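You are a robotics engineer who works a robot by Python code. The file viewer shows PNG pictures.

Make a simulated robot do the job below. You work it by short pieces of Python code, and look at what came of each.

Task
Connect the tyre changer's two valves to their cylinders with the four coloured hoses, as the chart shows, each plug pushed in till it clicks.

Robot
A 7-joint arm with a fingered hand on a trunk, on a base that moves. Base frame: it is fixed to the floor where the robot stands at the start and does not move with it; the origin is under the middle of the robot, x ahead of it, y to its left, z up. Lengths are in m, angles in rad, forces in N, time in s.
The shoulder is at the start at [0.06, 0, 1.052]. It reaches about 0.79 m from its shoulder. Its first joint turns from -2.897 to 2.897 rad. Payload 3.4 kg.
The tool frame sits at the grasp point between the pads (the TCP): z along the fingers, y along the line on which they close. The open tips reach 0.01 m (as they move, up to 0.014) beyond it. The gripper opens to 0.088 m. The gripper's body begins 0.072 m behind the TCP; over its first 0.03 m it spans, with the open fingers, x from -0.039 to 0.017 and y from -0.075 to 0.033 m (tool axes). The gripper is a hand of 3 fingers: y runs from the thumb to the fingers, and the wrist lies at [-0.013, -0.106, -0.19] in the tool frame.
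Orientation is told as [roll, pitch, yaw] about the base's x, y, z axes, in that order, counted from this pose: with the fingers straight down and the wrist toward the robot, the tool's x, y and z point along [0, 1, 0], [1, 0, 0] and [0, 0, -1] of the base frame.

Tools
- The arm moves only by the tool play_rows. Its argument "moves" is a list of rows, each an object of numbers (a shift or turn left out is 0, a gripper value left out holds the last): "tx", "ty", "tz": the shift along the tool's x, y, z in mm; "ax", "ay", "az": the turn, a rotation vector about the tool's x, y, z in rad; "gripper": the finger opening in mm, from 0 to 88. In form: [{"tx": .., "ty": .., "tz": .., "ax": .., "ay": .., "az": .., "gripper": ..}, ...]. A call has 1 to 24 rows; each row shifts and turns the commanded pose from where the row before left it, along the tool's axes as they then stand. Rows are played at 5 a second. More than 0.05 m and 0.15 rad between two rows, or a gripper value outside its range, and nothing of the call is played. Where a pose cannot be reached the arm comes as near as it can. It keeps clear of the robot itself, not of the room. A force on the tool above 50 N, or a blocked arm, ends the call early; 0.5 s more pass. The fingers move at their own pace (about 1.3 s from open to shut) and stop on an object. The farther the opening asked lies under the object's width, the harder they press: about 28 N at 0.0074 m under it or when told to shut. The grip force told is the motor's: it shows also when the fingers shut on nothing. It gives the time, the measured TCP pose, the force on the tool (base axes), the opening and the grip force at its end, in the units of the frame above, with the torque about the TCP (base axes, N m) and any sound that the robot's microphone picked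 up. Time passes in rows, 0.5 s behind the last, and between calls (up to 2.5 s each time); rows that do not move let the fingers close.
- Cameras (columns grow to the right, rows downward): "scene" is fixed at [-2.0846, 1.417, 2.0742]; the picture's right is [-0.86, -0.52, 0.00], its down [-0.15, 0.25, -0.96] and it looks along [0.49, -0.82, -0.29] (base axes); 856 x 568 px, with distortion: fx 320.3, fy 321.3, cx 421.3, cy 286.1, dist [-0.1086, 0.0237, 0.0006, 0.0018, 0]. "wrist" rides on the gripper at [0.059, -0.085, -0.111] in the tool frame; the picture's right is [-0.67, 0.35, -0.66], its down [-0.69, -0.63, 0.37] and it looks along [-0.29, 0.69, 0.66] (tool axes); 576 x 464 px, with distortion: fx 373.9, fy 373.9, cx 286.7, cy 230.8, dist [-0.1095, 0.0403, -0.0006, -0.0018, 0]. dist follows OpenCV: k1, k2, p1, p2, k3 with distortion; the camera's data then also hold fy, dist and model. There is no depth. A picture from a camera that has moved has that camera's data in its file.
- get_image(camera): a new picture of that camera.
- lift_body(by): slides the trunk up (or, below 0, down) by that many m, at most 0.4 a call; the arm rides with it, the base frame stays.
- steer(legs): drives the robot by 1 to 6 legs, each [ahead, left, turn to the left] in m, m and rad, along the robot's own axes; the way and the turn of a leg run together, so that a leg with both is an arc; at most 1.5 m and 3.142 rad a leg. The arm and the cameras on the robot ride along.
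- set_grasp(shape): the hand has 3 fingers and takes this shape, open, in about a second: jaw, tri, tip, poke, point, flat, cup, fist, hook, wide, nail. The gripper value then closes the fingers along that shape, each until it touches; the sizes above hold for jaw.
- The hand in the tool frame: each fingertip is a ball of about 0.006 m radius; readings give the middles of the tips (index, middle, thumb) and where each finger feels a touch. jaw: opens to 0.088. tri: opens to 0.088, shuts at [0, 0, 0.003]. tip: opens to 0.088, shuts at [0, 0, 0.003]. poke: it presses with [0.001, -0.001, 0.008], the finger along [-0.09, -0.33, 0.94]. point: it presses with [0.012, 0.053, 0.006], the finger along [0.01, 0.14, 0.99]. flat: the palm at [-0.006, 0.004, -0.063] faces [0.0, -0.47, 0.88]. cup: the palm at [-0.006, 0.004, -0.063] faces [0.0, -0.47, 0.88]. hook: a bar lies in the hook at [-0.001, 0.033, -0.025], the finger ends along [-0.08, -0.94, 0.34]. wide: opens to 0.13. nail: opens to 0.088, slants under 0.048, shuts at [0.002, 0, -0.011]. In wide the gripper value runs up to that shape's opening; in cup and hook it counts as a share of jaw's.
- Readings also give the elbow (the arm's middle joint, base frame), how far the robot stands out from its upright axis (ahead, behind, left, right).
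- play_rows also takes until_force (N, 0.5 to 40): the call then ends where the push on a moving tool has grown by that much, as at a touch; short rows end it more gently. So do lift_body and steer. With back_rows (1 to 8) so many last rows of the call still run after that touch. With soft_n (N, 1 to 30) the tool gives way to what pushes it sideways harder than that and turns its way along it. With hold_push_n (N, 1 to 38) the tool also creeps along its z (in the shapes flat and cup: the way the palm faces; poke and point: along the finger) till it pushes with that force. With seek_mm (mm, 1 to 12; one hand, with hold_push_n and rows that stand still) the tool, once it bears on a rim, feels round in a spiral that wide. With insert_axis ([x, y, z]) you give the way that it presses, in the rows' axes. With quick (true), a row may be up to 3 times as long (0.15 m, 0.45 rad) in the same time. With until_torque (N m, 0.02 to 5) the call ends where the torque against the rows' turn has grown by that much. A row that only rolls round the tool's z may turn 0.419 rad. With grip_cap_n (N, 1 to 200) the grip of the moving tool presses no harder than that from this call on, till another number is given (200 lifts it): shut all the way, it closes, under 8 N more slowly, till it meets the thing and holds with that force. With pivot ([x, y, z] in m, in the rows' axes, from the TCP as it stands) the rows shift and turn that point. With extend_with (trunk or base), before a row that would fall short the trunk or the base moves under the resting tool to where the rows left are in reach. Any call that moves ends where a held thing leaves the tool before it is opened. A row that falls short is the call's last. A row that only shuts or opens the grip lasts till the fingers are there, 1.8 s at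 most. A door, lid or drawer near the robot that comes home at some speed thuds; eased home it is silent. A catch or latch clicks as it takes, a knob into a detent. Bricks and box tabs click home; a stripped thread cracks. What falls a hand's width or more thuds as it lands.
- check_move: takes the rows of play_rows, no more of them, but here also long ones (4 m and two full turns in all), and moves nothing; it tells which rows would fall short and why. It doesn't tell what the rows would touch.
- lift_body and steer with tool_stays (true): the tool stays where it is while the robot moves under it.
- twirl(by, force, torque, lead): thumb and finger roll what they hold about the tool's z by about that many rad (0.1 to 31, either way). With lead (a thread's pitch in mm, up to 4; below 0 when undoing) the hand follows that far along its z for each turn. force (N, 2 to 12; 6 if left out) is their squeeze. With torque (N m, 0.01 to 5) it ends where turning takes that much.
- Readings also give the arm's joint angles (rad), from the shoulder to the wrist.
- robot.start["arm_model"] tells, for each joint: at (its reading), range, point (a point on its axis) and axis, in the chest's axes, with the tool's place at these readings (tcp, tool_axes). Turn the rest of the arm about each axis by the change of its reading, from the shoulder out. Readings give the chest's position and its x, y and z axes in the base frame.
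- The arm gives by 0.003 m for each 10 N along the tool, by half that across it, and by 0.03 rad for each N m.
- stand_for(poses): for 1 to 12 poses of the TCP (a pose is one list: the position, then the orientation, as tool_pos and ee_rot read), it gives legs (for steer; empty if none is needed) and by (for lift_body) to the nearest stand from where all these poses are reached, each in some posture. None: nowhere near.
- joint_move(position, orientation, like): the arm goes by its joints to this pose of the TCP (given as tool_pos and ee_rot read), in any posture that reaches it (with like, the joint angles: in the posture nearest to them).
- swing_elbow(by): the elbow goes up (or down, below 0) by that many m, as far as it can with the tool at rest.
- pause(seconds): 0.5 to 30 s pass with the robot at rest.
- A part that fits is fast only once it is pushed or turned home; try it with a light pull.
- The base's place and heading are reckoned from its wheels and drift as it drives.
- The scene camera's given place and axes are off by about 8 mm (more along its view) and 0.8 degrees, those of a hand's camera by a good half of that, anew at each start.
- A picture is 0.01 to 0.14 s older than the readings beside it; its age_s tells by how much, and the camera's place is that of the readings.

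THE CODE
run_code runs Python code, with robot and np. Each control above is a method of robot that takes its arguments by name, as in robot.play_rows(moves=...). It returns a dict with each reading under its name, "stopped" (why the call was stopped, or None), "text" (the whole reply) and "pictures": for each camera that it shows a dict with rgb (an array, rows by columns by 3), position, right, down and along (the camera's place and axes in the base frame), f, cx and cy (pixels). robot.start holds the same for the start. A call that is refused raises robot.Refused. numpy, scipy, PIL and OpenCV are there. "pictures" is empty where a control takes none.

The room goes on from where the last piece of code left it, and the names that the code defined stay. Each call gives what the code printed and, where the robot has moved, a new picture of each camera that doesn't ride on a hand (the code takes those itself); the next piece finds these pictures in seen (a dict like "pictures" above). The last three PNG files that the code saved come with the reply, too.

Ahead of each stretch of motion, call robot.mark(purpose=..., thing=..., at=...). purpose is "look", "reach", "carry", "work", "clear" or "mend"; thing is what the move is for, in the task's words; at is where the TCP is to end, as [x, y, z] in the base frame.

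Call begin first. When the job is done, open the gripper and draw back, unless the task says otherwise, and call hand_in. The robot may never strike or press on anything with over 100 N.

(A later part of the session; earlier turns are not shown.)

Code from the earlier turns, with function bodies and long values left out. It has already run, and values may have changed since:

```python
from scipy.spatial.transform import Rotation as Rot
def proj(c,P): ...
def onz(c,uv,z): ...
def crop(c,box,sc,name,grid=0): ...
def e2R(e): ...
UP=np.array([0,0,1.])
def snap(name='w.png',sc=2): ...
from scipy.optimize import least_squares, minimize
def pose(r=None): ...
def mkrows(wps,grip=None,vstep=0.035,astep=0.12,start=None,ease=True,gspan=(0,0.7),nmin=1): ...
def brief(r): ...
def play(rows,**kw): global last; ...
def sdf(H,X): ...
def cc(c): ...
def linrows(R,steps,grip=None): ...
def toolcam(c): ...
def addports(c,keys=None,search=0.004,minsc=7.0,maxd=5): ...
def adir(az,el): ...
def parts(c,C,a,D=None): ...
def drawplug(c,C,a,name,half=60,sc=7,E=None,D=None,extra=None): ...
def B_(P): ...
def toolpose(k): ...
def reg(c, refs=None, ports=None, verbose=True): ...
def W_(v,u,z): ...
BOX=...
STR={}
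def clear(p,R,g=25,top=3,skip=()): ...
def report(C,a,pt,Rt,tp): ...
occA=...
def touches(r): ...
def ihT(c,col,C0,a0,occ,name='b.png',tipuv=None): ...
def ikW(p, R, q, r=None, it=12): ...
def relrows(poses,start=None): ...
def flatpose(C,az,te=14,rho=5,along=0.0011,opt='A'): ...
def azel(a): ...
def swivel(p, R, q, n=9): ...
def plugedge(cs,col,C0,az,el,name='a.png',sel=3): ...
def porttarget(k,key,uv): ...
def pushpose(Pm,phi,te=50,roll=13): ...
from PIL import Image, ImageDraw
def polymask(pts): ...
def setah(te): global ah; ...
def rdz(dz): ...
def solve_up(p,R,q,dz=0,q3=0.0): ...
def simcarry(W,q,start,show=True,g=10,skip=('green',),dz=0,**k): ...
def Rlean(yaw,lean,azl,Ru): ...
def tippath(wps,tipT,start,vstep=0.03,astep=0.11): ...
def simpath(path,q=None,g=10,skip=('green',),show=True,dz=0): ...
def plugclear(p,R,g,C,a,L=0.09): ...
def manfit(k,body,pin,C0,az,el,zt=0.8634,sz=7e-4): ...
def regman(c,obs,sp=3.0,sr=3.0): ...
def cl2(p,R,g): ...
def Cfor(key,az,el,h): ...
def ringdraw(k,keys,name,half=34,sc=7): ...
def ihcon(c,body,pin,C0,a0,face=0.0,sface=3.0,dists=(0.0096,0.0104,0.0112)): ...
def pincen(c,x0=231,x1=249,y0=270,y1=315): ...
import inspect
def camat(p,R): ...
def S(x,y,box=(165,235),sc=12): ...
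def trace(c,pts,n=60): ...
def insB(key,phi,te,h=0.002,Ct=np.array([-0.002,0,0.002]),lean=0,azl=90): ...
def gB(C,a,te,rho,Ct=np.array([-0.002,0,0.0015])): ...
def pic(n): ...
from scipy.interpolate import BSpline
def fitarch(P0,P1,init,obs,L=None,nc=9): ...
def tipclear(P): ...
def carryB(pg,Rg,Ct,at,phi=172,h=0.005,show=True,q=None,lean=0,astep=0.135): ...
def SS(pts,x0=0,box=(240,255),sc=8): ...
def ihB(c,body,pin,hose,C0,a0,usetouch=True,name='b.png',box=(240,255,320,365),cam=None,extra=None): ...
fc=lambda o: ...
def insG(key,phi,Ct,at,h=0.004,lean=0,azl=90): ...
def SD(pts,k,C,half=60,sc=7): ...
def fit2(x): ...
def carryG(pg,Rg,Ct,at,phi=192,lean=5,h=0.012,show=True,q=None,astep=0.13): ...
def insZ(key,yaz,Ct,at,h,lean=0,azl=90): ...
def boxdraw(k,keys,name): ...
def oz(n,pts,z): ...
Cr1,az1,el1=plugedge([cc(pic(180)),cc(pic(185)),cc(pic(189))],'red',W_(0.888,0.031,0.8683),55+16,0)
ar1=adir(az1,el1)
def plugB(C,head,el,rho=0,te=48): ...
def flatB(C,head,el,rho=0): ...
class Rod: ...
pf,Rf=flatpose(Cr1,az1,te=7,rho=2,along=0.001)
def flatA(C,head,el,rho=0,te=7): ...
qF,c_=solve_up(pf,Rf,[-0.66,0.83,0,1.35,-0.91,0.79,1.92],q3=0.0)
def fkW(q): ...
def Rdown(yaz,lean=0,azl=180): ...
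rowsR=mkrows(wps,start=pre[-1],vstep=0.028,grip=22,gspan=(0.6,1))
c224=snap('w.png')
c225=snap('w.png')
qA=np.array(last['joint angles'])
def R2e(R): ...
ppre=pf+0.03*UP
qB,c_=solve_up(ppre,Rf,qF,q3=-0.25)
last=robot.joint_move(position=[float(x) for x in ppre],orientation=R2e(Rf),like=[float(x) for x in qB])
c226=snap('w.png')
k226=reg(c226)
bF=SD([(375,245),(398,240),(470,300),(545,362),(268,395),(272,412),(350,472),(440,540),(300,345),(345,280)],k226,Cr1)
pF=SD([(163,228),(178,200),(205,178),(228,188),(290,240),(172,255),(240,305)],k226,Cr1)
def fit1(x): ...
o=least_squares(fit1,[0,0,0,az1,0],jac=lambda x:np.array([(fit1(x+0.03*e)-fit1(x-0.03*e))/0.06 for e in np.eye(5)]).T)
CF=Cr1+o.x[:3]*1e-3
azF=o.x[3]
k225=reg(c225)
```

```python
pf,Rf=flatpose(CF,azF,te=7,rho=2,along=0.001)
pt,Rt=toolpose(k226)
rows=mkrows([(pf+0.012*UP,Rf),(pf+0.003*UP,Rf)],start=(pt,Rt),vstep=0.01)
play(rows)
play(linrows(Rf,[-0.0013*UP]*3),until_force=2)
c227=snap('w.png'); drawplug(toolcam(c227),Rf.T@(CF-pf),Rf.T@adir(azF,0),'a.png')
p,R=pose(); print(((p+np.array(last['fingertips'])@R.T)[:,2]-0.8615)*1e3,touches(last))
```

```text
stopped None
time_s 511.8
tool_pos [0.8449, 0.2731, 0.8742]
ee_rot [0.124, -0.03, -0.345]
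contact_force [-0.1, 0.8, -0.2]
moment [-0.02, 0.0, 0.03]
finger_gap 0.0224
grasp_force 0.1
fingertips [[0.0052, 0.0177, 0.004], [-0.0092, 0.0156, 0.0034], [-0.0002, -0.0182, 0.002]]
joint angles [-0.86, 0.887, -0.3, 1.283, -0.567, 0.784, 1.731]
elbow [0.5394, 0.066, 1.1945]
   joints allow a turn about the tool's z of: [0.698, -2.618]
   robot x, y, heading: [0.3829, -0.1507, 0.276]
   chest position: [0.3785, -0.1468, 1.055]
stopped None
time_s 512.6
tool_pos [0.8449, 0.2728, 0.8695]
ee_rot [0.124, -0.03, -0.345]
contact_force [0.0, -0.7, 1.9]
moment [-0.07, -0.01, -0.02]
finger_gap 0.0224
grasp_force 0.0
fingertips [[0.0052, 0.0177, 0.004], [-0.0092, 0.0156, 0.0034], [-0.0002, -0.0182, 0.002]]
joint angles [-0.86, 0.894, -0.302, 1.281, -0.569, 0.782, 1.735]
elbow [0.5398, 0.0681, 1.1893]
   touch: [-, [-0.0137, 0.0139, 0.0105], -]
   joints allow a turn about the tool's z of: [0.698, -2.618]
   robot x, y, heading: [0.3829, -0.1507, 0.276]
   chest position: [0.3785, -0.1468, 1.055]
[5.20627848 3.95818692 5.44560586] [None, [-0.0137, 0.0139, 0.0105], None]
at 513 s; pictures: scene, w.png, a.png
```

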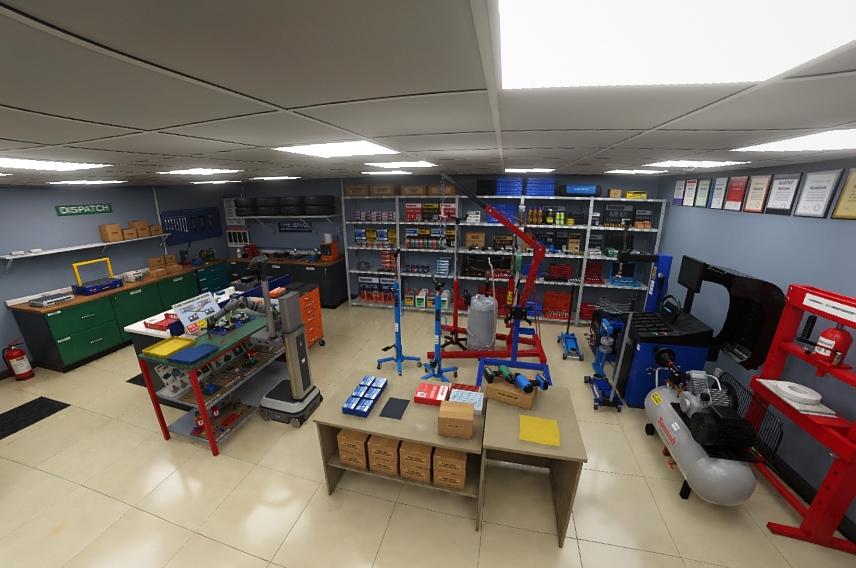

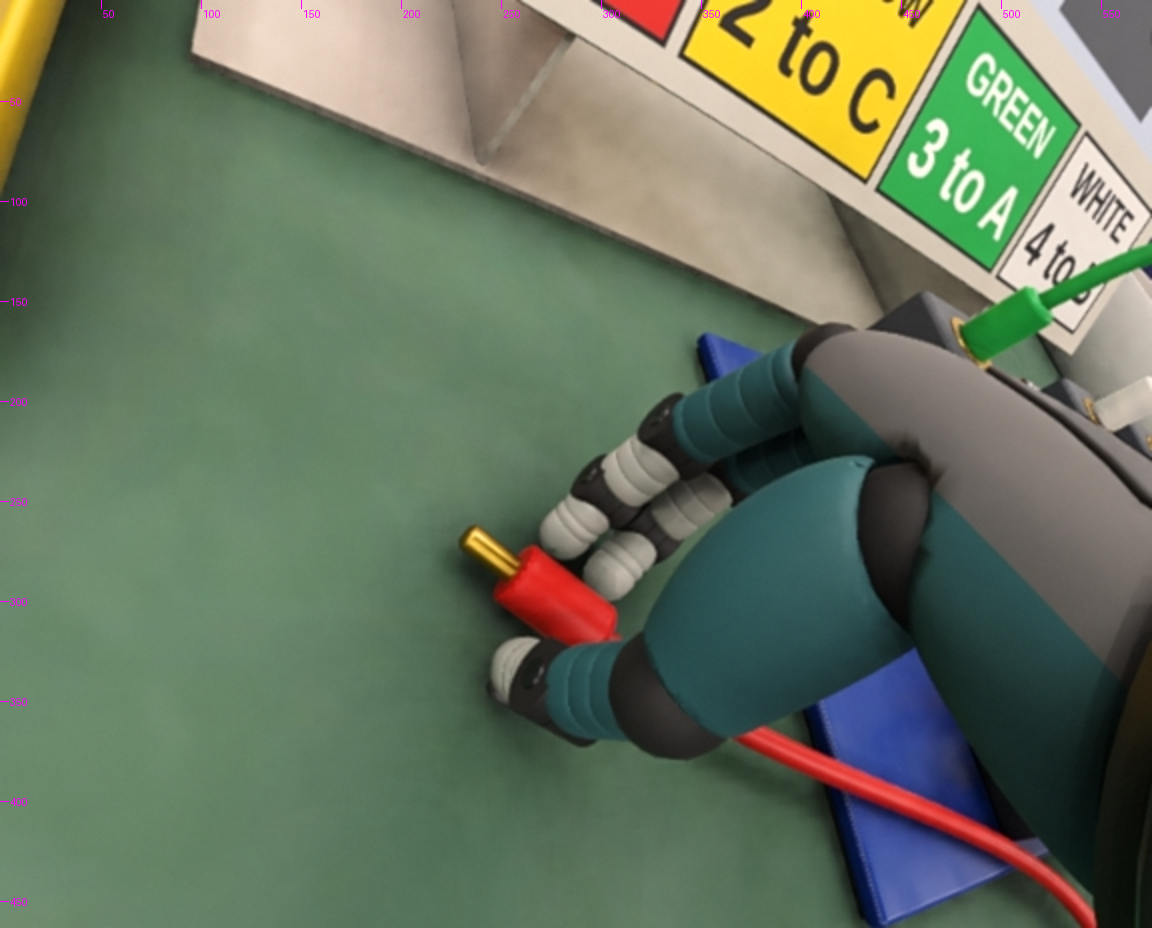

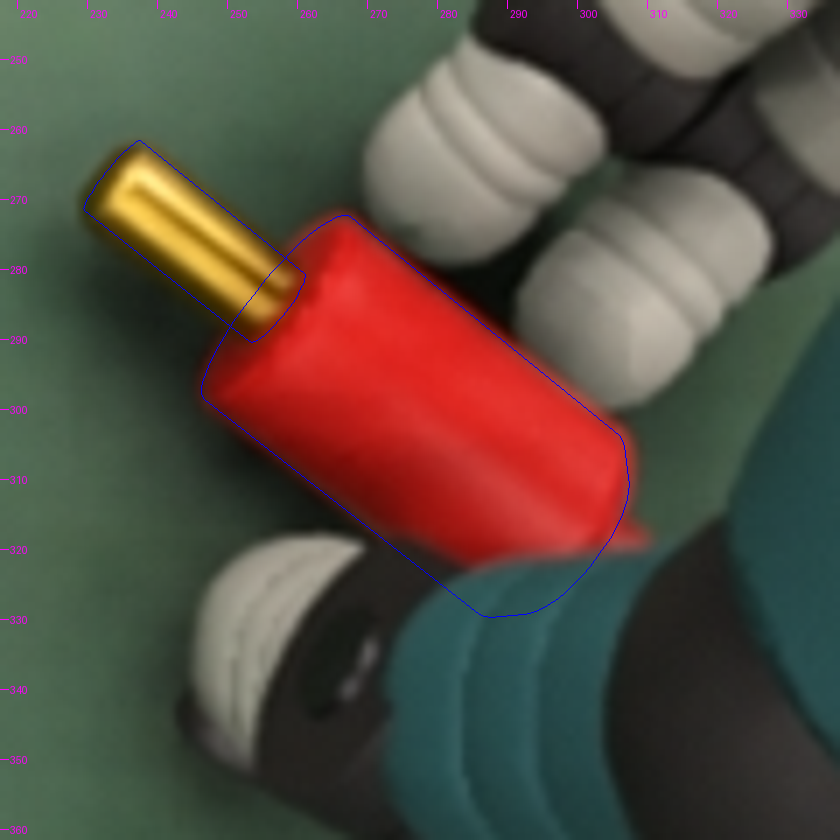

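```python
play([dict(gripper=0,tz=-0.5)],grip_cap_n=4)
c228=snap('w.png')
r228=ihT(c228,'red',np.array([-0.001,0,0.003]),np.array([0.99,0,0.12]),occA); report(*r228,np.zeros(3),np.eye(3),last['fingertips'])
```

```text
stopped None
time_s 513.4
tool_pos [0.8451, 0.2725, 0.8696]
ee_rot [0.124, -0.03, -0.345]
contact_force [1.2, 0.3, 2.5]
moment [-0.02, -0.03, 0.02]
finger_gap 0.0112
grasp_force 2.1
fingertips [[0.0049, 0.0089, 0.0044], [-0.0089, 0.0105, 0.0026], [0.0, -0.0148, 0.0033]]
joint angles [-0.86, 0.894, -0.302, 1.281, -0.569, 0.782, 1.735]
elbow [0.5398, 0.0681, 1.1893]
   touch: [[0.0041, 0.005, 0.0039], [-0.0121, 0.0069, 0.0087], [0.001, -0.0083, 0.0019]]
   joints allow a turn about the tool's z of: [0.698, -2.618]
   robot x, y, heading: [0.3829, -0.1507, 0.276]
   chest position: [0.3784, -0.147, 1.055]
inhand 0.665 C [-1.2 -1.3  4.1] a [ 0.984 -0.161 -0.075] t_eff -4.4 tip [22.6 -5.2  2.2] res [1.8 0.6 1.1 1.  4.2 0.4]
 tool C [-1.2 -1.3  4.1] a [ 0.984 -0.161 -0.075] t_eff -4.4
   index along 4.4 dist 11.0 deep 0.8
   middle along -9.3 dist 10.6 deep -2.0
   thumb along 3.4 dist 13.2 deep -0.7
at 513 s; pictures: scene, w.png, b.png
```

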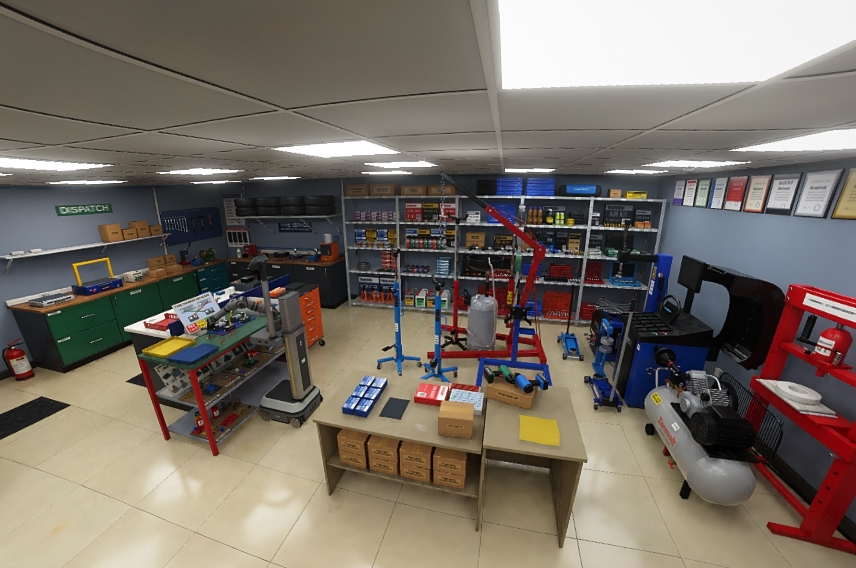

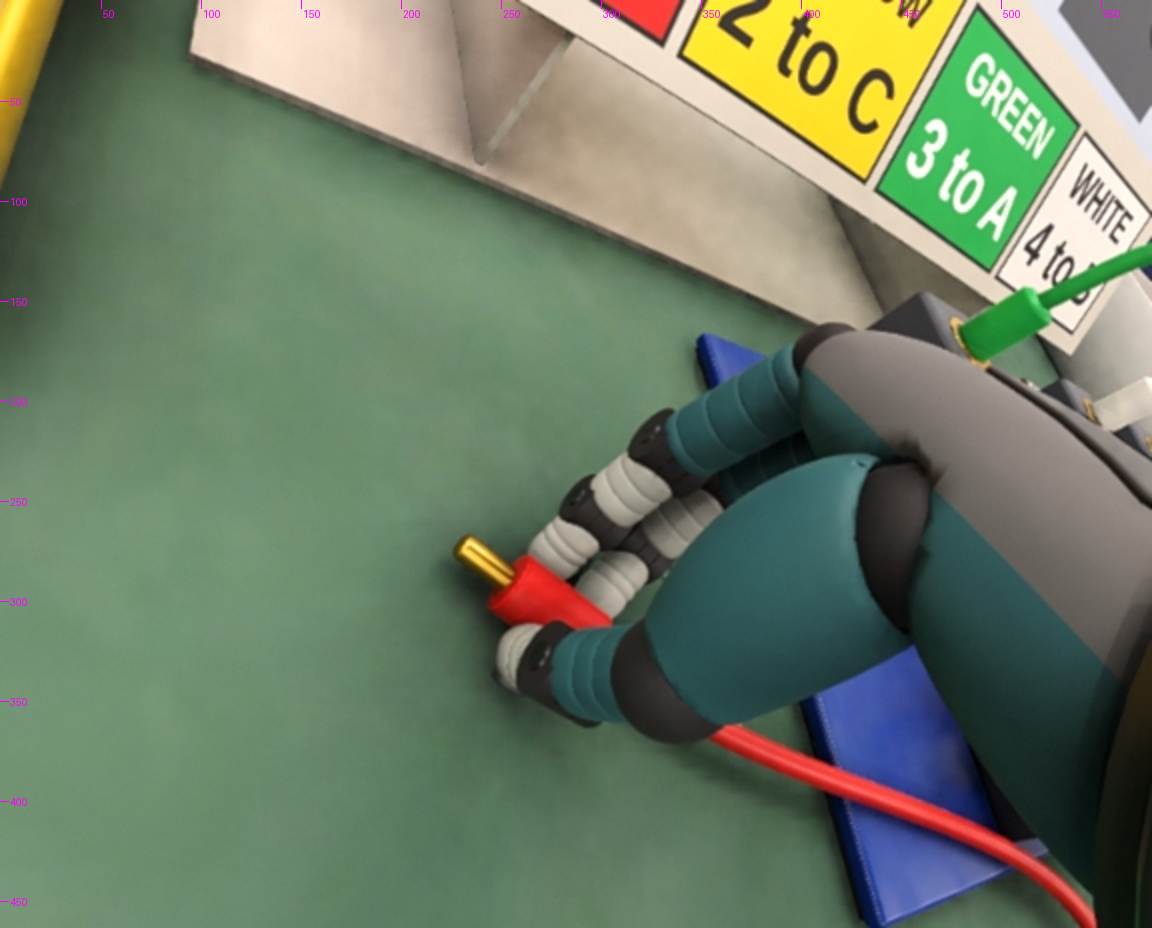

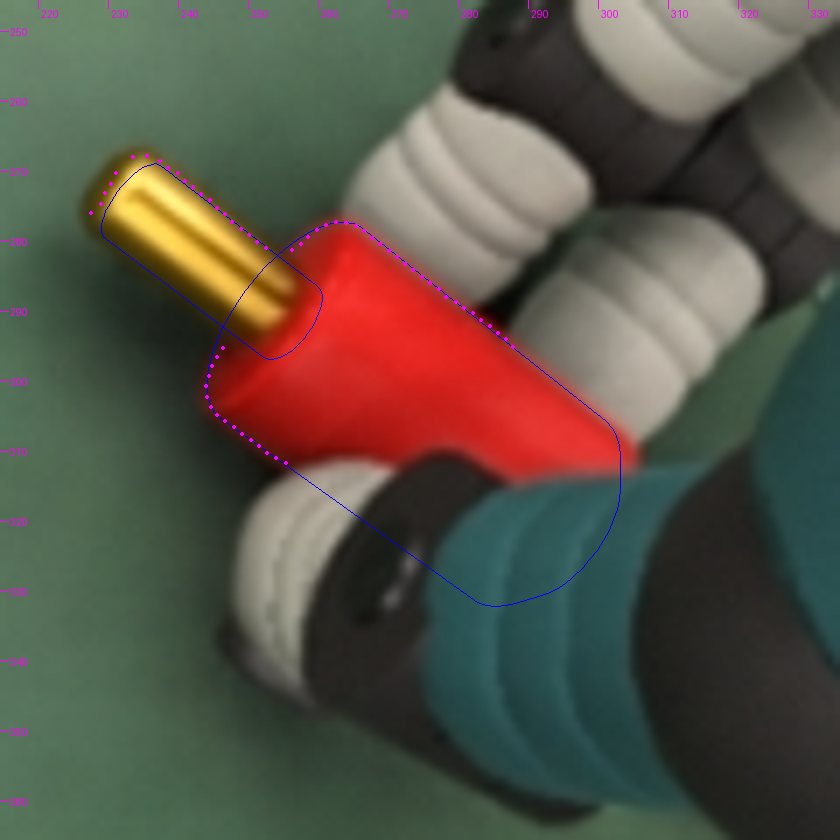

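```python
addports(c224,['D']); k224=reg(c224)
obsG=[(k224,[(270,219),(290,198),(306,176),(314,150),(314,120),(305,85),(292,45),(278,2)],2),(k225,[(500,186),(530,198),(572,212)],2),(k226,[(490,180),(520,168),(550,163),(574,163)],2),(cc(c227),[(525,150),(550,137),(574,127)],2)]
Gr=fitarch(STR['green'][0][0],STR['green'][0][-1],STR['green'][0],obsG,L=0.425); print(np.round([B_(x) for x in Gr],3).tolist())
STR['green']=(Gr,0.003); print((proj(seen['scene'],Gr)+[-1,4]).round(1).tolist())
crop(seen['scene'],(205,285,265,340),14,'a.png',10)
CtF=np.array([-0.001,-0.001,0.003])
WP=[((0.875,0.016,0.892),51,0,0),((0.83,-0.03,0.925),37,0,-6),((0.775,-0.11,0.945),14,0,-16),((0.742,-0.22,0.955),-13,-3,-27),((0.742,-0.34,0.965),-39,-8,-33),((0.783,-0.44,0.975),-58,-14,-35),((0.85,-0.466,0.965),-68,-18,-35)]
p0,R0=pose(); pt=p0+np.array([0,-0.001,0.0012])
rows=mkrows([flatA(*w) for w in WP],start=(pt,R0),vstep=0.036,astep=0.13); print(len(rows))
q=simpath(mkrows.path,g=10,skip=())
print(robot.check_move(moves=rows+relrows([flatA((0.862,-0.462,0.90),-70,-22,-35)],start=mkrows.path[-1]))['text'])
```

```text
D [331.6 176.1] [-0.2 -0.3] 8.62 7.7 True
reg [ 0.2 -0.9  0.2  0.8  0.5  1.6] [154, 157, 114, 31] 1 tool [ 0.8501 -0.1004  0.947 ] read [ 0.85   -0.1002  0.9463]
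L 0.417 cost 7.3
[[0.96, -0.11, 0.95], [0.955, -0.114, 0.981], [0.943, -0.126, 1.006], [0.925, -0.141, 1.028], [0.904, -0.157, 1.046], [0.882, -0.174, 1.06], [0.859, -0.193, 1.066], [0.84, -0.217, 1.057], [0.83, -0.242, 1.039], [0.828, -0.269, 1.02], [0.834, -0.296, 1.006], [0.844, -0.321, 0.988], [0.852, -0.34, 0.964], [0.856, -0.348, 0.93]]
[[212.9, 322.4], [213.0, 319.2], [214.4, 316.5], [216.6, 313.9], [219.3, 311.7], [222.2, 309.9], [225.5, 308.9], [229.1, 309.1], [232.3, 310.2], [234.9, 311.1], [236.8, 311.5], [238.3, 312.1], [239.5, 313.8], [240.4, 316.6]]
21
[0.8818 0.022  0.885 ] [-0.86  0.85 -0.3   1.31 -0.55  0.81  1.73] 0.0 0.0 dq 0.05 [(13.3, 'table', 'middle'), (50.6, 'plate', 'middle')]
[0.8679 0.0073 0.9043] [-0.86  0.76 -0.3   1.38 -0.52  0.87  1.75] 0.0 0.0 dq 0.09 [(32.2, 'table', 'middle'), (50.8, 'plate', 'middle')]
[ 0.8452 -0.0151  0.9206] [-0.86  0.65 -0.31  1.49 -0.48  0.92  1.8 ] 0.0 0.0 dq 0.11 [(48.0, 'table', 'middle'), (48.2, 'plate', 'middle')]
[ 0.8251 -0.0383  0.9308] [-0.86  0.55 -0.32  1.59 -0.44  0.95  1.85] 0.0 0.0 dq 0.1 [(50.1, 'sp12', 'middle'), (51.2, 'plate', 'middle')]
[ 0.8066 -0.0605  0.9378] [-0.86  0.47 -0.34  1.69 -0.4   0.97  1.91] 0.0 0.0 dq 0.1 [(45.1, 'V12', 'middle'), (50.6, 'sp12', 'index')]
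[ 0.7899 -0.0833  0.9431] [-0.84  0.38 -0.36  1.77 -0.37  0.98  1.96] 0.0 0.0 dq 0.09 [(43.3, 'V12', 'index'), (56.2, 'sp12', 'index')]
[ 0.7774 -0.1077  0.9472] [-0.82  0.32 -0.39  1.84 -0.32  1.    1.99] 0.0 0.0 dq 0.07 [(45.3, 'V12', 'index'), (67.1, 'sp12', 'index')]
[ 0.7689 -0.1339  0.9502] [-0.78  0.26 -0.41  1.9  -0.28  1.    2.01] 0.0 0.0 dq 0.06 [(52.6, 'V12', 'index'), (64.5, 'yellow', 'indexP')]
[ 0.7606 -0.1605  0.9525] [-0.74  0.2  -0.45  1.96 -0.24  1.    2.03] 0.0 0.0 dq 0.05 [(61.0, 'V12', 'index'), (68.0, 'green', 'indexP')]
[ 0.7524 -0.1876  0.9546] [-0.69  0.16 -0.48  2.   -0.2   1.01  2.04] 0.0 0.0 dq 0.05 [(49.2, 'green', 'cam'), (63.1, 'yellow', 'cam')]
[ 0.7443 -0.2152  0.9567] [-0.64  0.12 -0.53  2.04 -0.16  1.02  2.03] 0.0 0.0 dq 0.05 [(36.4, 'yellow', 'cam'), (39.1, 'green', 'cam')]
[ 0.7378 -0.244   0.9591] [-0.59  0.09 -0.57  2.06 -0.13  1.03  2.03] 0.0 0.0 dq 0.05 [(23.8, 'yellow', 'cam'), (45.3, 'green', 'cam')]
[ 0.7359 -0.2752  0.9615] [-0.53  0.09 -0.62  2.05 -0.08  1.05  2.01] 0.0 0.0 dq 0.06 [(25.9, 'yellow', 'cam'), (46.6, 'white', 'cam')]
[ 0.7374 -0.3074  0.964 ] [-0.46  0.13 -0.67  2.01 -0.01  1.08  1.98] 0.0 0.0 dq 0.07 [(40.4, 'white', 'cam'), (46.0, 'yellow', 'cam')]
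[ 0.7407 -0.3391  0.9666] [-0.39  0.19 -0.72  1.94  0.07  1.12  1.94] 0.0 0.0 dq 0.08 [(52.2, 'white', 'cam'), (77.4, 'yellow', 'cam')]
[ 0.7464 -0.374   0.9702] [-0.29  0.28 -0.75  1.85  0.17  1.18  1.89] 0.0 0.0 dq 0.1 [(78.4, 'white', 'cam'), (86.9, 'V34', 'index')]
[ 0.7578 -0.4116  0.9742] [-0.17  0.41 -0.77  1.7   0.28  1.27  1.84] 0.0 0.0 dq 0.15 [(81.2, 'white', 'thumb'), (81.4, 'V34', 'index')]
[ 0.7762 -0.4389  0.9767] [-0.05  0.54 -0.76  1.52  0.38  1.38  1.86] 0.0 0.0 dq 0.18 [(72.9, 'white', 'thumb'), (75.4, 'V34', 'index')]
[ 0.8029 -0.4522  0.975 ] [ 0.04  0.68 -0.74  1.33  0.47  1.48  1.93] 0.0 0.0 dq 0.2 [(61.6, 'white', 'thumb'), (66.5, 'V34', 'middle')]
[ 0.8314 -0.4629  0.9701] [ 0.13  0.82 -0.71  1.1   0.55  1.59  2.02] 0.0 0.0 dq 0.23 [(57.4, 'tray', 'indexP'), (59.0, 'white', 'thumb')]
[ 0.848  -0.4681  0.9667] [ 0.19  0.91 -0.69  0.94  0.59  1.65  2.09] 0.0 0.0 dq 0.16 [(52.6, 'tray', 'indexP'), (55.9, 'w4plug', 'middle')]
every row is in reach
fingertips at the last pose, as now bent (base frame): [[0.951, -0.214, 0.894], [0.943, -0.203, 0.897], [0.966, -0.204, 0.908]]
at 514 s; pictures: scene, a.png
```

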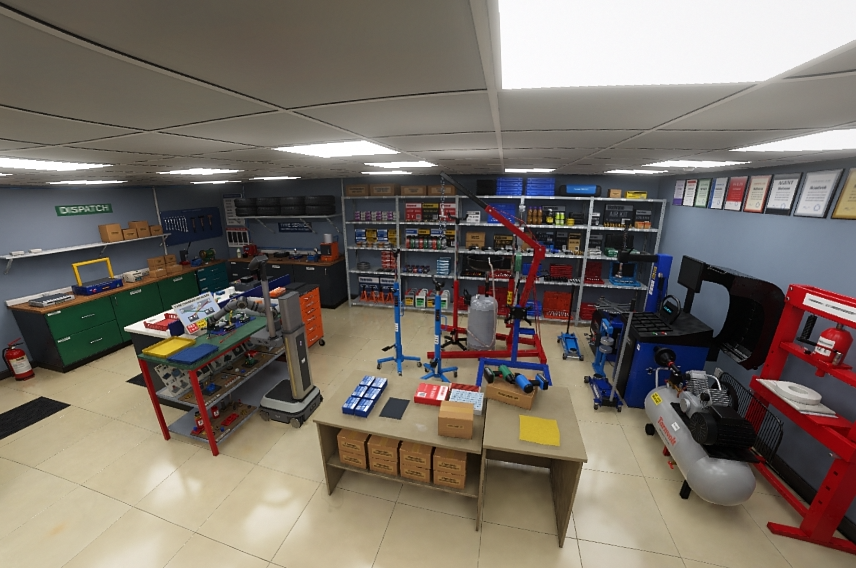

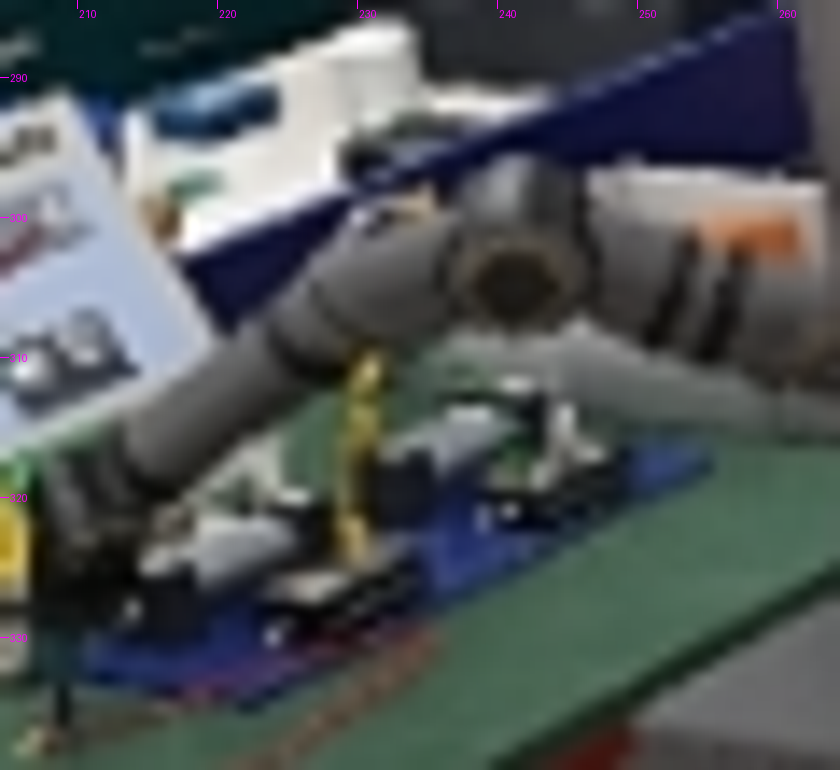

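```python
robot.mark(purpose='carry',thing='red hose: first plug toward cylinder port D',at=[float(x) for x in mkrows.path[-1][0]])
pathF=list(mkrows.path)
play([dict(gripper=0)]+rows,grip_cap_n=10)
c229=snap('w.png')
s_=robot.get_image(camera='scene')['pictures']['scene']; crop(s_,(205,285,275,345),12,'a.png',10)
```

```text
stopped None
time_s 519.4
tool_pos [0.9439, -0.2166, 0.9669]
ee_rot [-0.248, 0.584, -2.69]
contact_force [-0.5, -0.2, -0.3]
moment [-0.02, 0.0, 0.01]
finger_gap 0.0092
grasp_force 9.9
fingertips [[0.0061, 0.0072, 0.0032], [-0.0099, 0.0093, 0.002], [-0.0002, -0.0135, 0.0023]]
joint angles [0.199, 0.895, -0.656, 0.955, 0.564, 1.63, 2.096]
elbow [0.6587, -0.134, 1.1975]
   touch: [[0.0063, 0.0035, 0.0026], [-0.0094, 0.0047, 0.0014], [0.001, -0.0089, 0.0022]]
   joints allow a turn about the tool's z of: [0.524, -1.571]
   robot x, y, heading: [0.3829, -0.1507, 0.276]
   chest position: [0.3796, -0.1481, 1.0551]
at 520 s; pictures: scene, w.png, a.png
```

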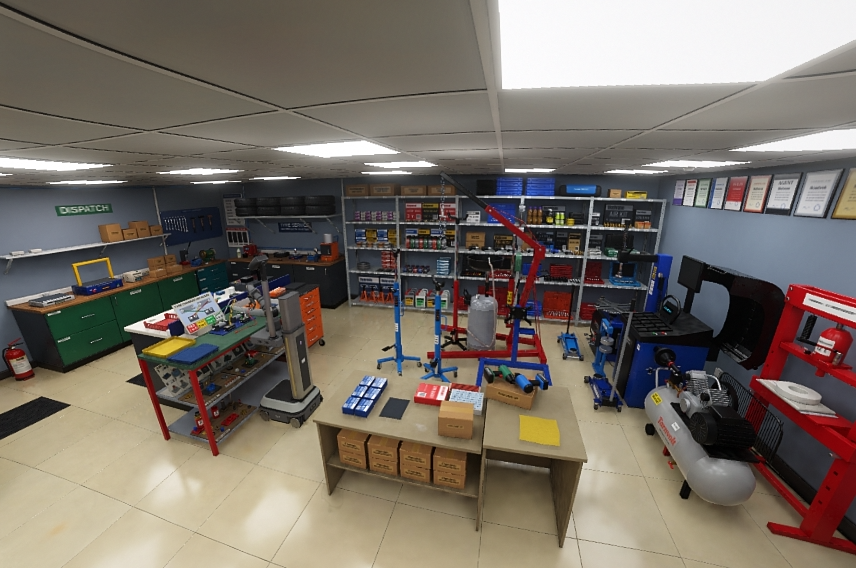

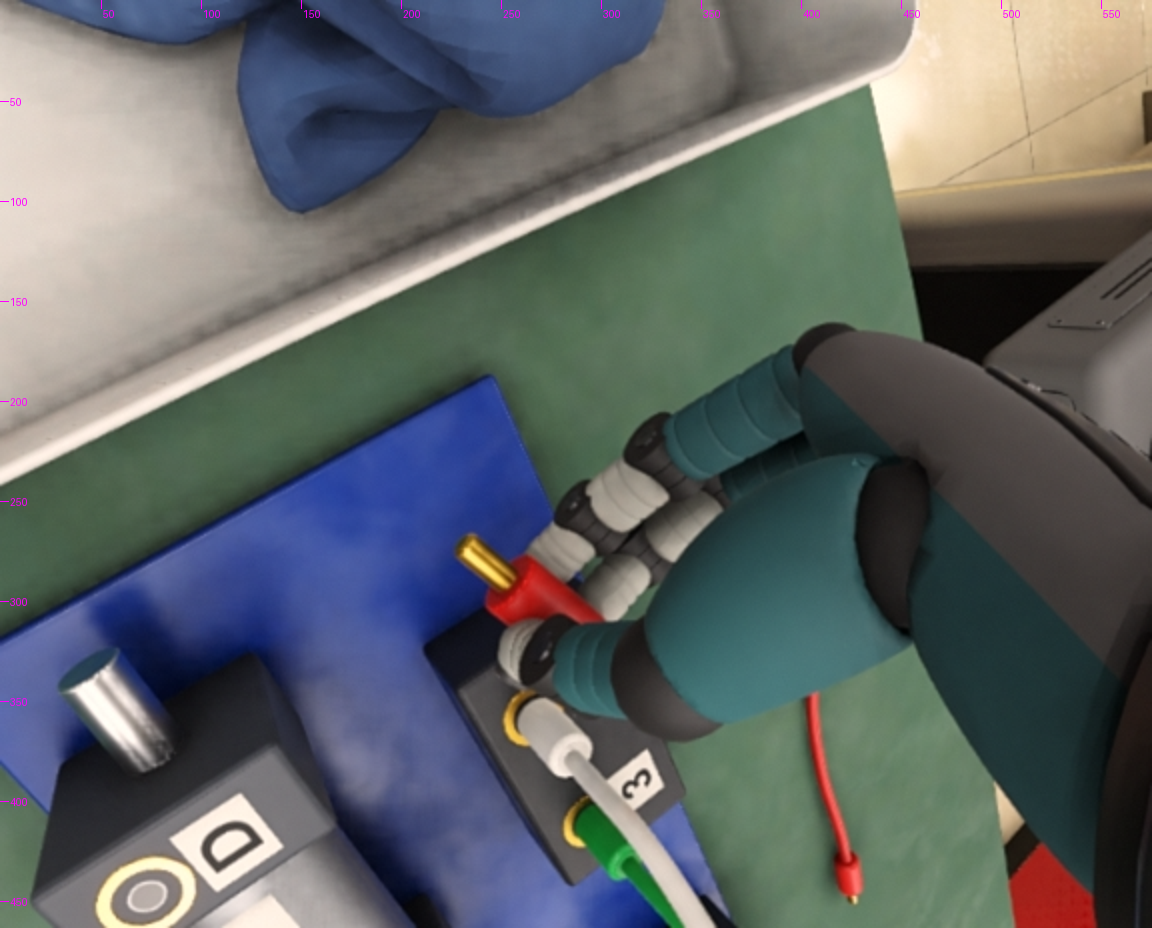

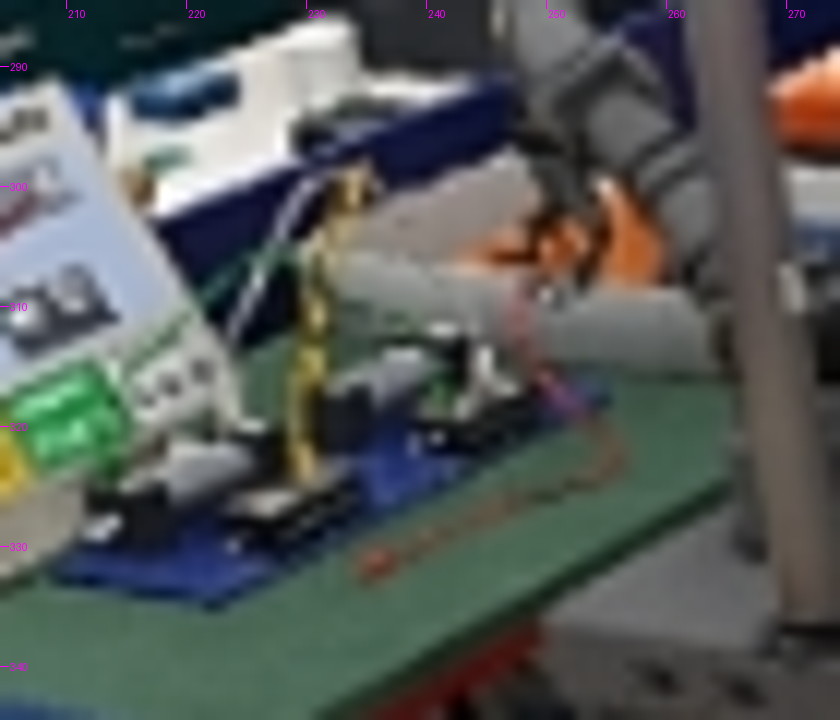

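```python
addports(c229,['D'],maxd=9); k229=reg(c229)
CN,azN,elN=plugedge([k229],'red',onz(k229,(424.5,438),0.8683),100+16,0,name='b.png')
pt,Rt=toolpose(k229); Cw=pt+Rt@np.array([-0.001,-0.003,0.003]); aw=Rt@np.array([0.995,0,0.08]); print(B_(Cw),azel(aw))
def fithose(P0,T0,P1,T1,init,obs,L=0.425,nc=9):
    init=np.array(init); s=np.r_[0,np.cumsum(np.linalg.norm(np.diff(init,axis=0),axis=1))]; s/=s[-1]
    kn=np.r_[0,0,0,np.linspace(0,1,nc-2),1,1,1]; gre=np.array([kn[i+1:i+4].mean() for i in range(nc)])
    C0=np.array([np.interp(gre,s,init[:,j]) for j in range(3)]).T; t=np.linspace(0,1,100)
    def mk(x):
        C=C0.copy(); C[0]=P0; C[-1]=P1; C[1:-1]+=x.reshape(-1,3)*1e-3; return BSpline(kn,C,3)(t)
    def res(x):
        Q=mk(x); o=[]
        for k,uv,sg in obs:
            U=proj(k,Q); A=U[:-1]; D=U[1:]-A
            for u in np.array(uv,float):
                w=np.clip(((u-A)*D).sum(1)/((D*D).sum(1)+1e-9),0,1); o.append(np.linalg.norm(A+w[:,None]*D-u,axis=1).min()/sg)
        d=np.diff(Q,axis=0); l=np.linalg.norm(d,axis=1); T=d/l[:,None]
        o+=list(np.diff(T,axis=0).ravel()*8)+list((l-l.mean())/l.mean()*2)+list((T[0]-T0)*15)+list((T[-1]-T1)*15)+list(np.minimum(Q[:,2]-0.8643,0)/0.001)
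        o.append((l.sum()-L)/0.006); return np.array(o)
    o=least_squares(res,np.zeros((nc-2)*3),x_scale=10); Q=mk(o.x); print('L',np.linalg.norm(np.diff(Q,axis=0),axis=1).sum().round(3),'cost',o.cost.round(1)); return Q[np.linspace(0,99,18).astype(int)]
aN=adir(azN,0); offS=proj(s_,CN)-[235.5,331.7]; print(offS)
obsR=[(k229,[(406,348),(408,370),(413,398),(421,422)],1.5),(s_,np.array([(247.5,310),(247.5,313),(250,316.5),(253,319),(256,322),(255,324),(250,325.5),(243,328)])+offS,0.6)]
Rd=fithose(Cw-0.0116*aw,-aw,CN-0.0116*aN,aN,[Cw-0.0116*aw,W_(0.815,-0.42,0.965),W_(0.77,-0.39,0.93),W_(0.72,-0.37,0.89),W_(0.69,-0.34,0.866),W_(0.70,-0.28,0.866),CN-0.0116*aN],obsR)
print(np.round([B_(x) for x in Rd],3).tolist())
im=crop(c229,(0,0,576,464),2,None); ImageDraw.Draw(im).line([tuple(u*2) for u in proj(k229,Rd)],fill='cyan'); im.save('a.png')
```

```text
D [ 73. 447.] [ 5.9 -2.1] 9.03 7.0 True
reg [ 1.3 -0.2  0.1  0.4 -2.8 -1.7] [] 1 tool [ 0.9459 -0.2171  0.9672] read [ 0.9439 -0.2166  0.9669]
plug [0.7491 0.0628 0.8686] [ 0.7374 -0.1461  0.8686] az 101.1 el -0.8 err 0.151
[ 0.8531 -0.467   0.9666] (-70, -16)
[ 0.65129553 -3.90826376]
L 0.429 cost 11.1
[[0.849, -0.457, 0.97], [0.841, -0.438, 0.97], [0.828, -0.418, 0.96], [0.812, -0.405, 0.945], [0.792, -0.4, 0.928], [0.772, -0.399, 0.913], [0.753, -0.397, 0.9], [0.73, -0.392, 0.886], [0.712, -0.38, 0.875], [0.704, -0.362, 0.868], [0.706, -0.337, 0.865], [0.713, -0.31, 0.864], [0.721, -0.288, 0.865], [0.728, -0.263, 0.866], [0.734, -0.238, 0.866], [0.736, -0.211, 0.868], [0.736, -0.184, 0.868], [0.736, -0.158, 0.869]]
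at 520 s; pictures: b.png, a.png
```

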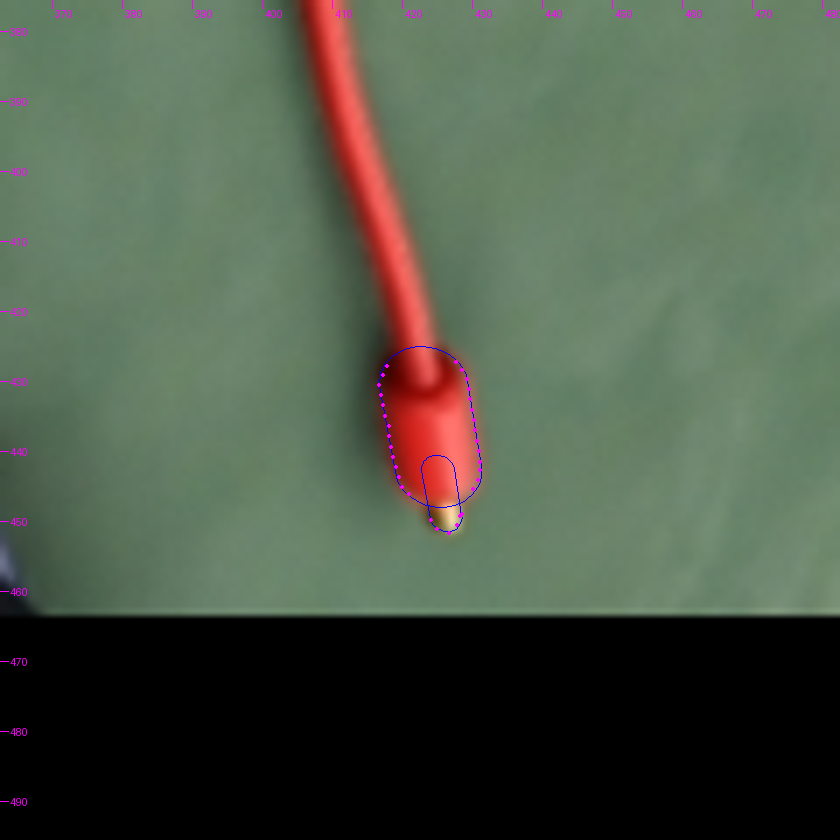

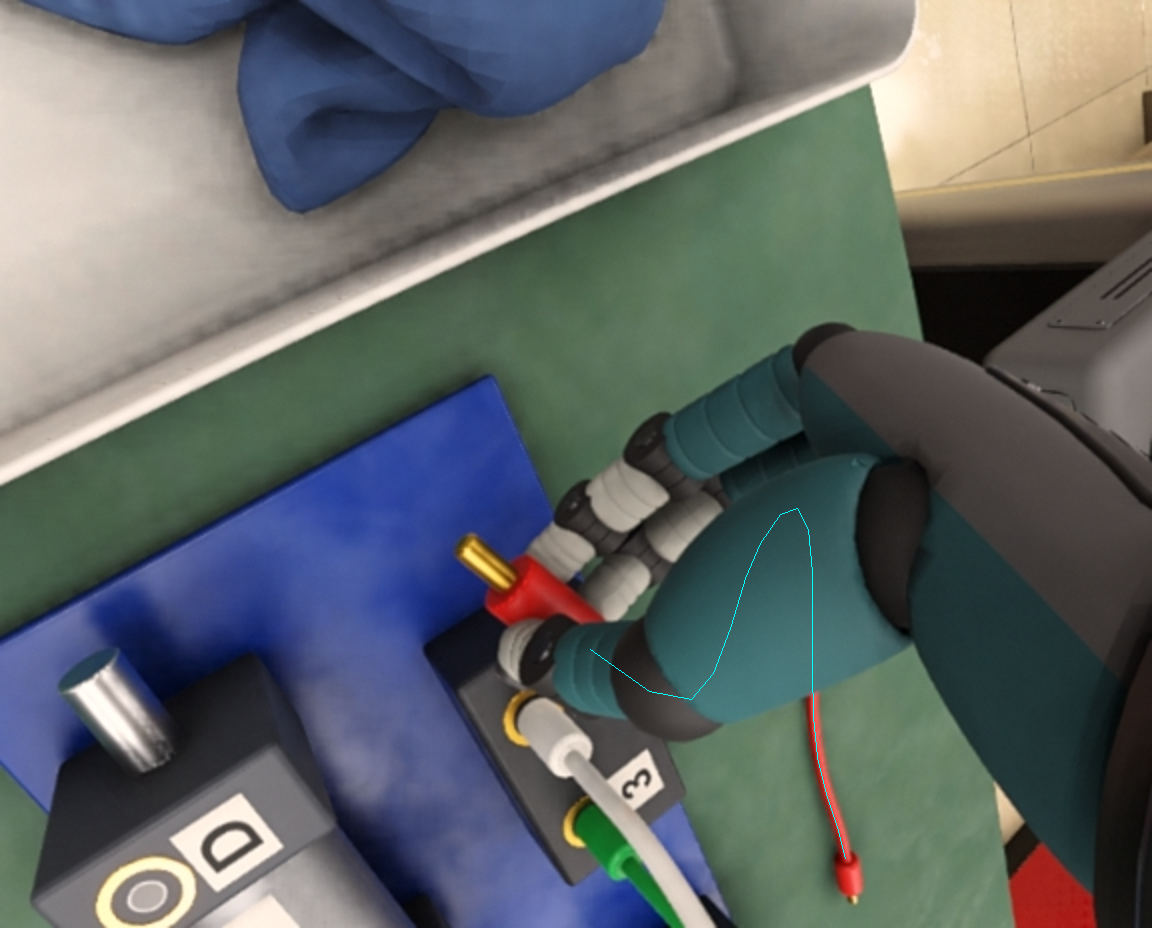

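```python
CtF=np.array([-0.001,-0.003,0.003])
BOX['rodD']=[[0.94,0.956],[-0.485,-0.45],[0.888,0.906]]
BOX['tray']=((0.62,1.1),(-0.9,-0.546),(0.86,0.946))
print('tray rim',[B_(onz(k229,u,0.946)).round(3).tolist() for u in [(5,228),(200,137),(440,38)]])
for C,h,el,rho in (((0.888,-0.417,0.908),-18,-6,-55),((0.888,-0.417,0.908),-25,-6,-50),((0.888,-0.417,0.908),-30,-8,-48)):
    p,R=flatA(C,h,el,rho); q,e,er,_=ikW(p,R,last['joint angles'],it=15); print(h,rho,q.round(2),round(e*1e3,1),fc(clear(p,R,10,4)),fc(clear(p,R,20,2)))
for te in (42,50):
 for rho in (10,20,30):
  for h,el in ((-15,-15),(-25,-15),(-15,-30)):
    p,R=plugB((0.887,-0.417,0.902),h,el,rho,te); q,c_=solve_up(p,R,[0.4,0.6,0,1.5,0.8,1.0,-1.0]); print(te,rho,h,el,q.round(2),fc(clear(p,R,20,3)))
```

```text
tray rim [[0.921, -0.54, 0.946], [0.846, -0.539, 0.946], [0.699, -0.537, 0.946]]
-18 -55 [ 0.29  0.94 -0.41  1.05  0.65  1.33  1.23] 0.0 [(-0.6, 'V34', 'middle'), (13.8, 'plate', 'index'), (16.7, 'cylCD', 'thumb'), (16.9, 'w4plug', 'middle')] [(-1.5, 'V34', 'middle'), (12.1, 'plate', 'index')]
-25 -50 [ 0.21  0.88 -0.47  1.15  0.61  1.26  1.36] 0.0 [(-1.6, 'V34', 'middle'), (15.8, 'w4plug', 'middle'), (16.0, 'cylCD', 'thumb'), (17.5, 'plate', 'index')] [(-2.7, 'V34', 'middle'), (14.3, 'cylCD', 'thumb')]
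-30 -48 [ 0.18  0.89 -0.5   1.14  0.6   1.28  1.47] 0.0 [(-3.0, 'V34', 'middle'), (14.6, 'w4plug', 'middle'), (15.4, 'cylCD', 'thumb'), (19.0, 'plate', 'index')] [(-4.0, 'V34', 'middle'), (13.3, 'cylCD', 'thumb')]
42 10 -15 -15 [ 0.62  0.77  0.    1.45  1.1   1.09 -2.64] [(-8.0, 'white', 'palm'), (5.6, 'w4plug', 'indexP'), (6.1, 'V34', 'index')]
42 10 -25 -15 [ 0.6   0.68  0.    1.61  1.22  0.93 -2.64] [(-13.0, 'white', 'palm'), (3.8, 'V34', 'thumb'), (8.8, 'cylCD', 'middle')]
42 10 -15 -30 [ 0.59  0.89  0.    1.17  0.88  1.25 -2.23] [(-3.7, 'white', 'indexP'), (6.6, 'V34', 'thumb'), (6.9, 'cylCD', 'middle')]
42 20 -15 -15 [ 0.66  0.82  0.    1.44  1.23  1.19 -2.66] [(-9.7, 'white', 'indexP'), (4.5, 'w4plug', 'indexP'), (5.8, 'V34', 'thumb')]
42 20 -25 -15 [ 0.65  0.73  0.    1.62  1.38  1.03 -2.71] [(-7.8, 'white', 'indexP'), (2.9, 'V34', 'thumb'), (8.5, 'w4plug', 'indexP')]
42 20 -15 -30 [ 0.63  0.91  0.    1.21  1.03  1.28 -2.26] [(-1.1, 'white', 'indexP'), (4.8, 'V34', 'thumb'), (6.7, 'cylCD', 'middle')]
42 30 -15 -15 [ 0.7   0.89  0.    1.43  1.36  1.28 -2.67] [(-8.4, 'white', 'indexP'), (4.0, 'w4plug', 'indexP'), (4.3, 'V34', 'thumb')]
42 30 -25 -15 [ 0.69  0.78  0.    1.62  1.52  1.14 -2.75] [(-11.9, 'white', 'indexP'), (1.5, 'V34', 'thumb'), (7.3, 'w4plug', 'indexP')]
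42 30 -15 -30 [ 0.67  0.93  0.    1.25  1.18  1.31 -2.28] [(2.8, 'V34', 'thumb'), (3.6, 'white', 'indexP'), (6.5, 'cylCD', 'middle')]
50 10 -15 -15 [ 0.63  0.72  0.    1.59  1.26  1.02 -2.88] [(-10.4, 'white', 'palm'), (3.5, 'w4plug', 'indexP'), (4.9, 'V34', 'index')]
50 10 -25 -15 [ 0.6   0.63  0.    1.73  1.42  0.87 -2.91] [(-17.0, 'white', 'palm'), (3.3, 'V34', 'thumb'), (8.8, 'w4plug', 'indexP')]
50 10 -15 -30 [ 0.6   0.8   0.    1.36  0.99  1.12 -2.43] [(-8.8, 'white', 'indexP'), (6.4, 'V34', 'thumb'), (9.7, 'cylCD', 'middle')]
50 20 -15 -15 [ 0.67  0.77  0.    1.58  1.38  1.13 -2.89] [(-3.4, 'white', 'indexP'), (2.1, 'w4plug', 'indexP'), (5.4, 'V34', 'thumb')]
50 20 -25 -15 [ 0.64  0.68  0.    1.74  1.56  0.98 -2.96] [(-7.6, 'white', 'palm'), (2.4, 'V34', 'thumb'), (6.4, 'w4plug', 'indexP')]
50 20 -15 -30 [ 0.64  0.82  0.    1.39  1.14  1.16 -2.46] [(-9.7, 'white', 'indexP'), (4.6, 'V34', 'thumb'), (8.8, 'cylCD', 'middle')]
50 30 -15 -15 [ 0.7   0.83  0.    1.57  1.49  1.23 -2.89] [(-8.3, 'white', 'indexP'), (1.0, 'w4plug', 'indexP'), (4.0, 'V34', 'thumb')]
50 30 -25 -15 [ 0.68  0.74  0.    1.75  1.68  1.1  -2.98] [(-5.5, 'white', 'indexP'), (0.9, 'V34', 'thumb'), (4.6, 'w4plug', 'indexP')]
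50 30 -15 -30 [ 0.68  0.85  0.    1.43  1.29  1.2  -2.48] [(-4.5, 'white', 'indexP'), (2.5, 'V34', 'thumb'), (8.6, 'cylCD', 'middle')]
at 520 s; pictures: none, as the robot has not moved
```

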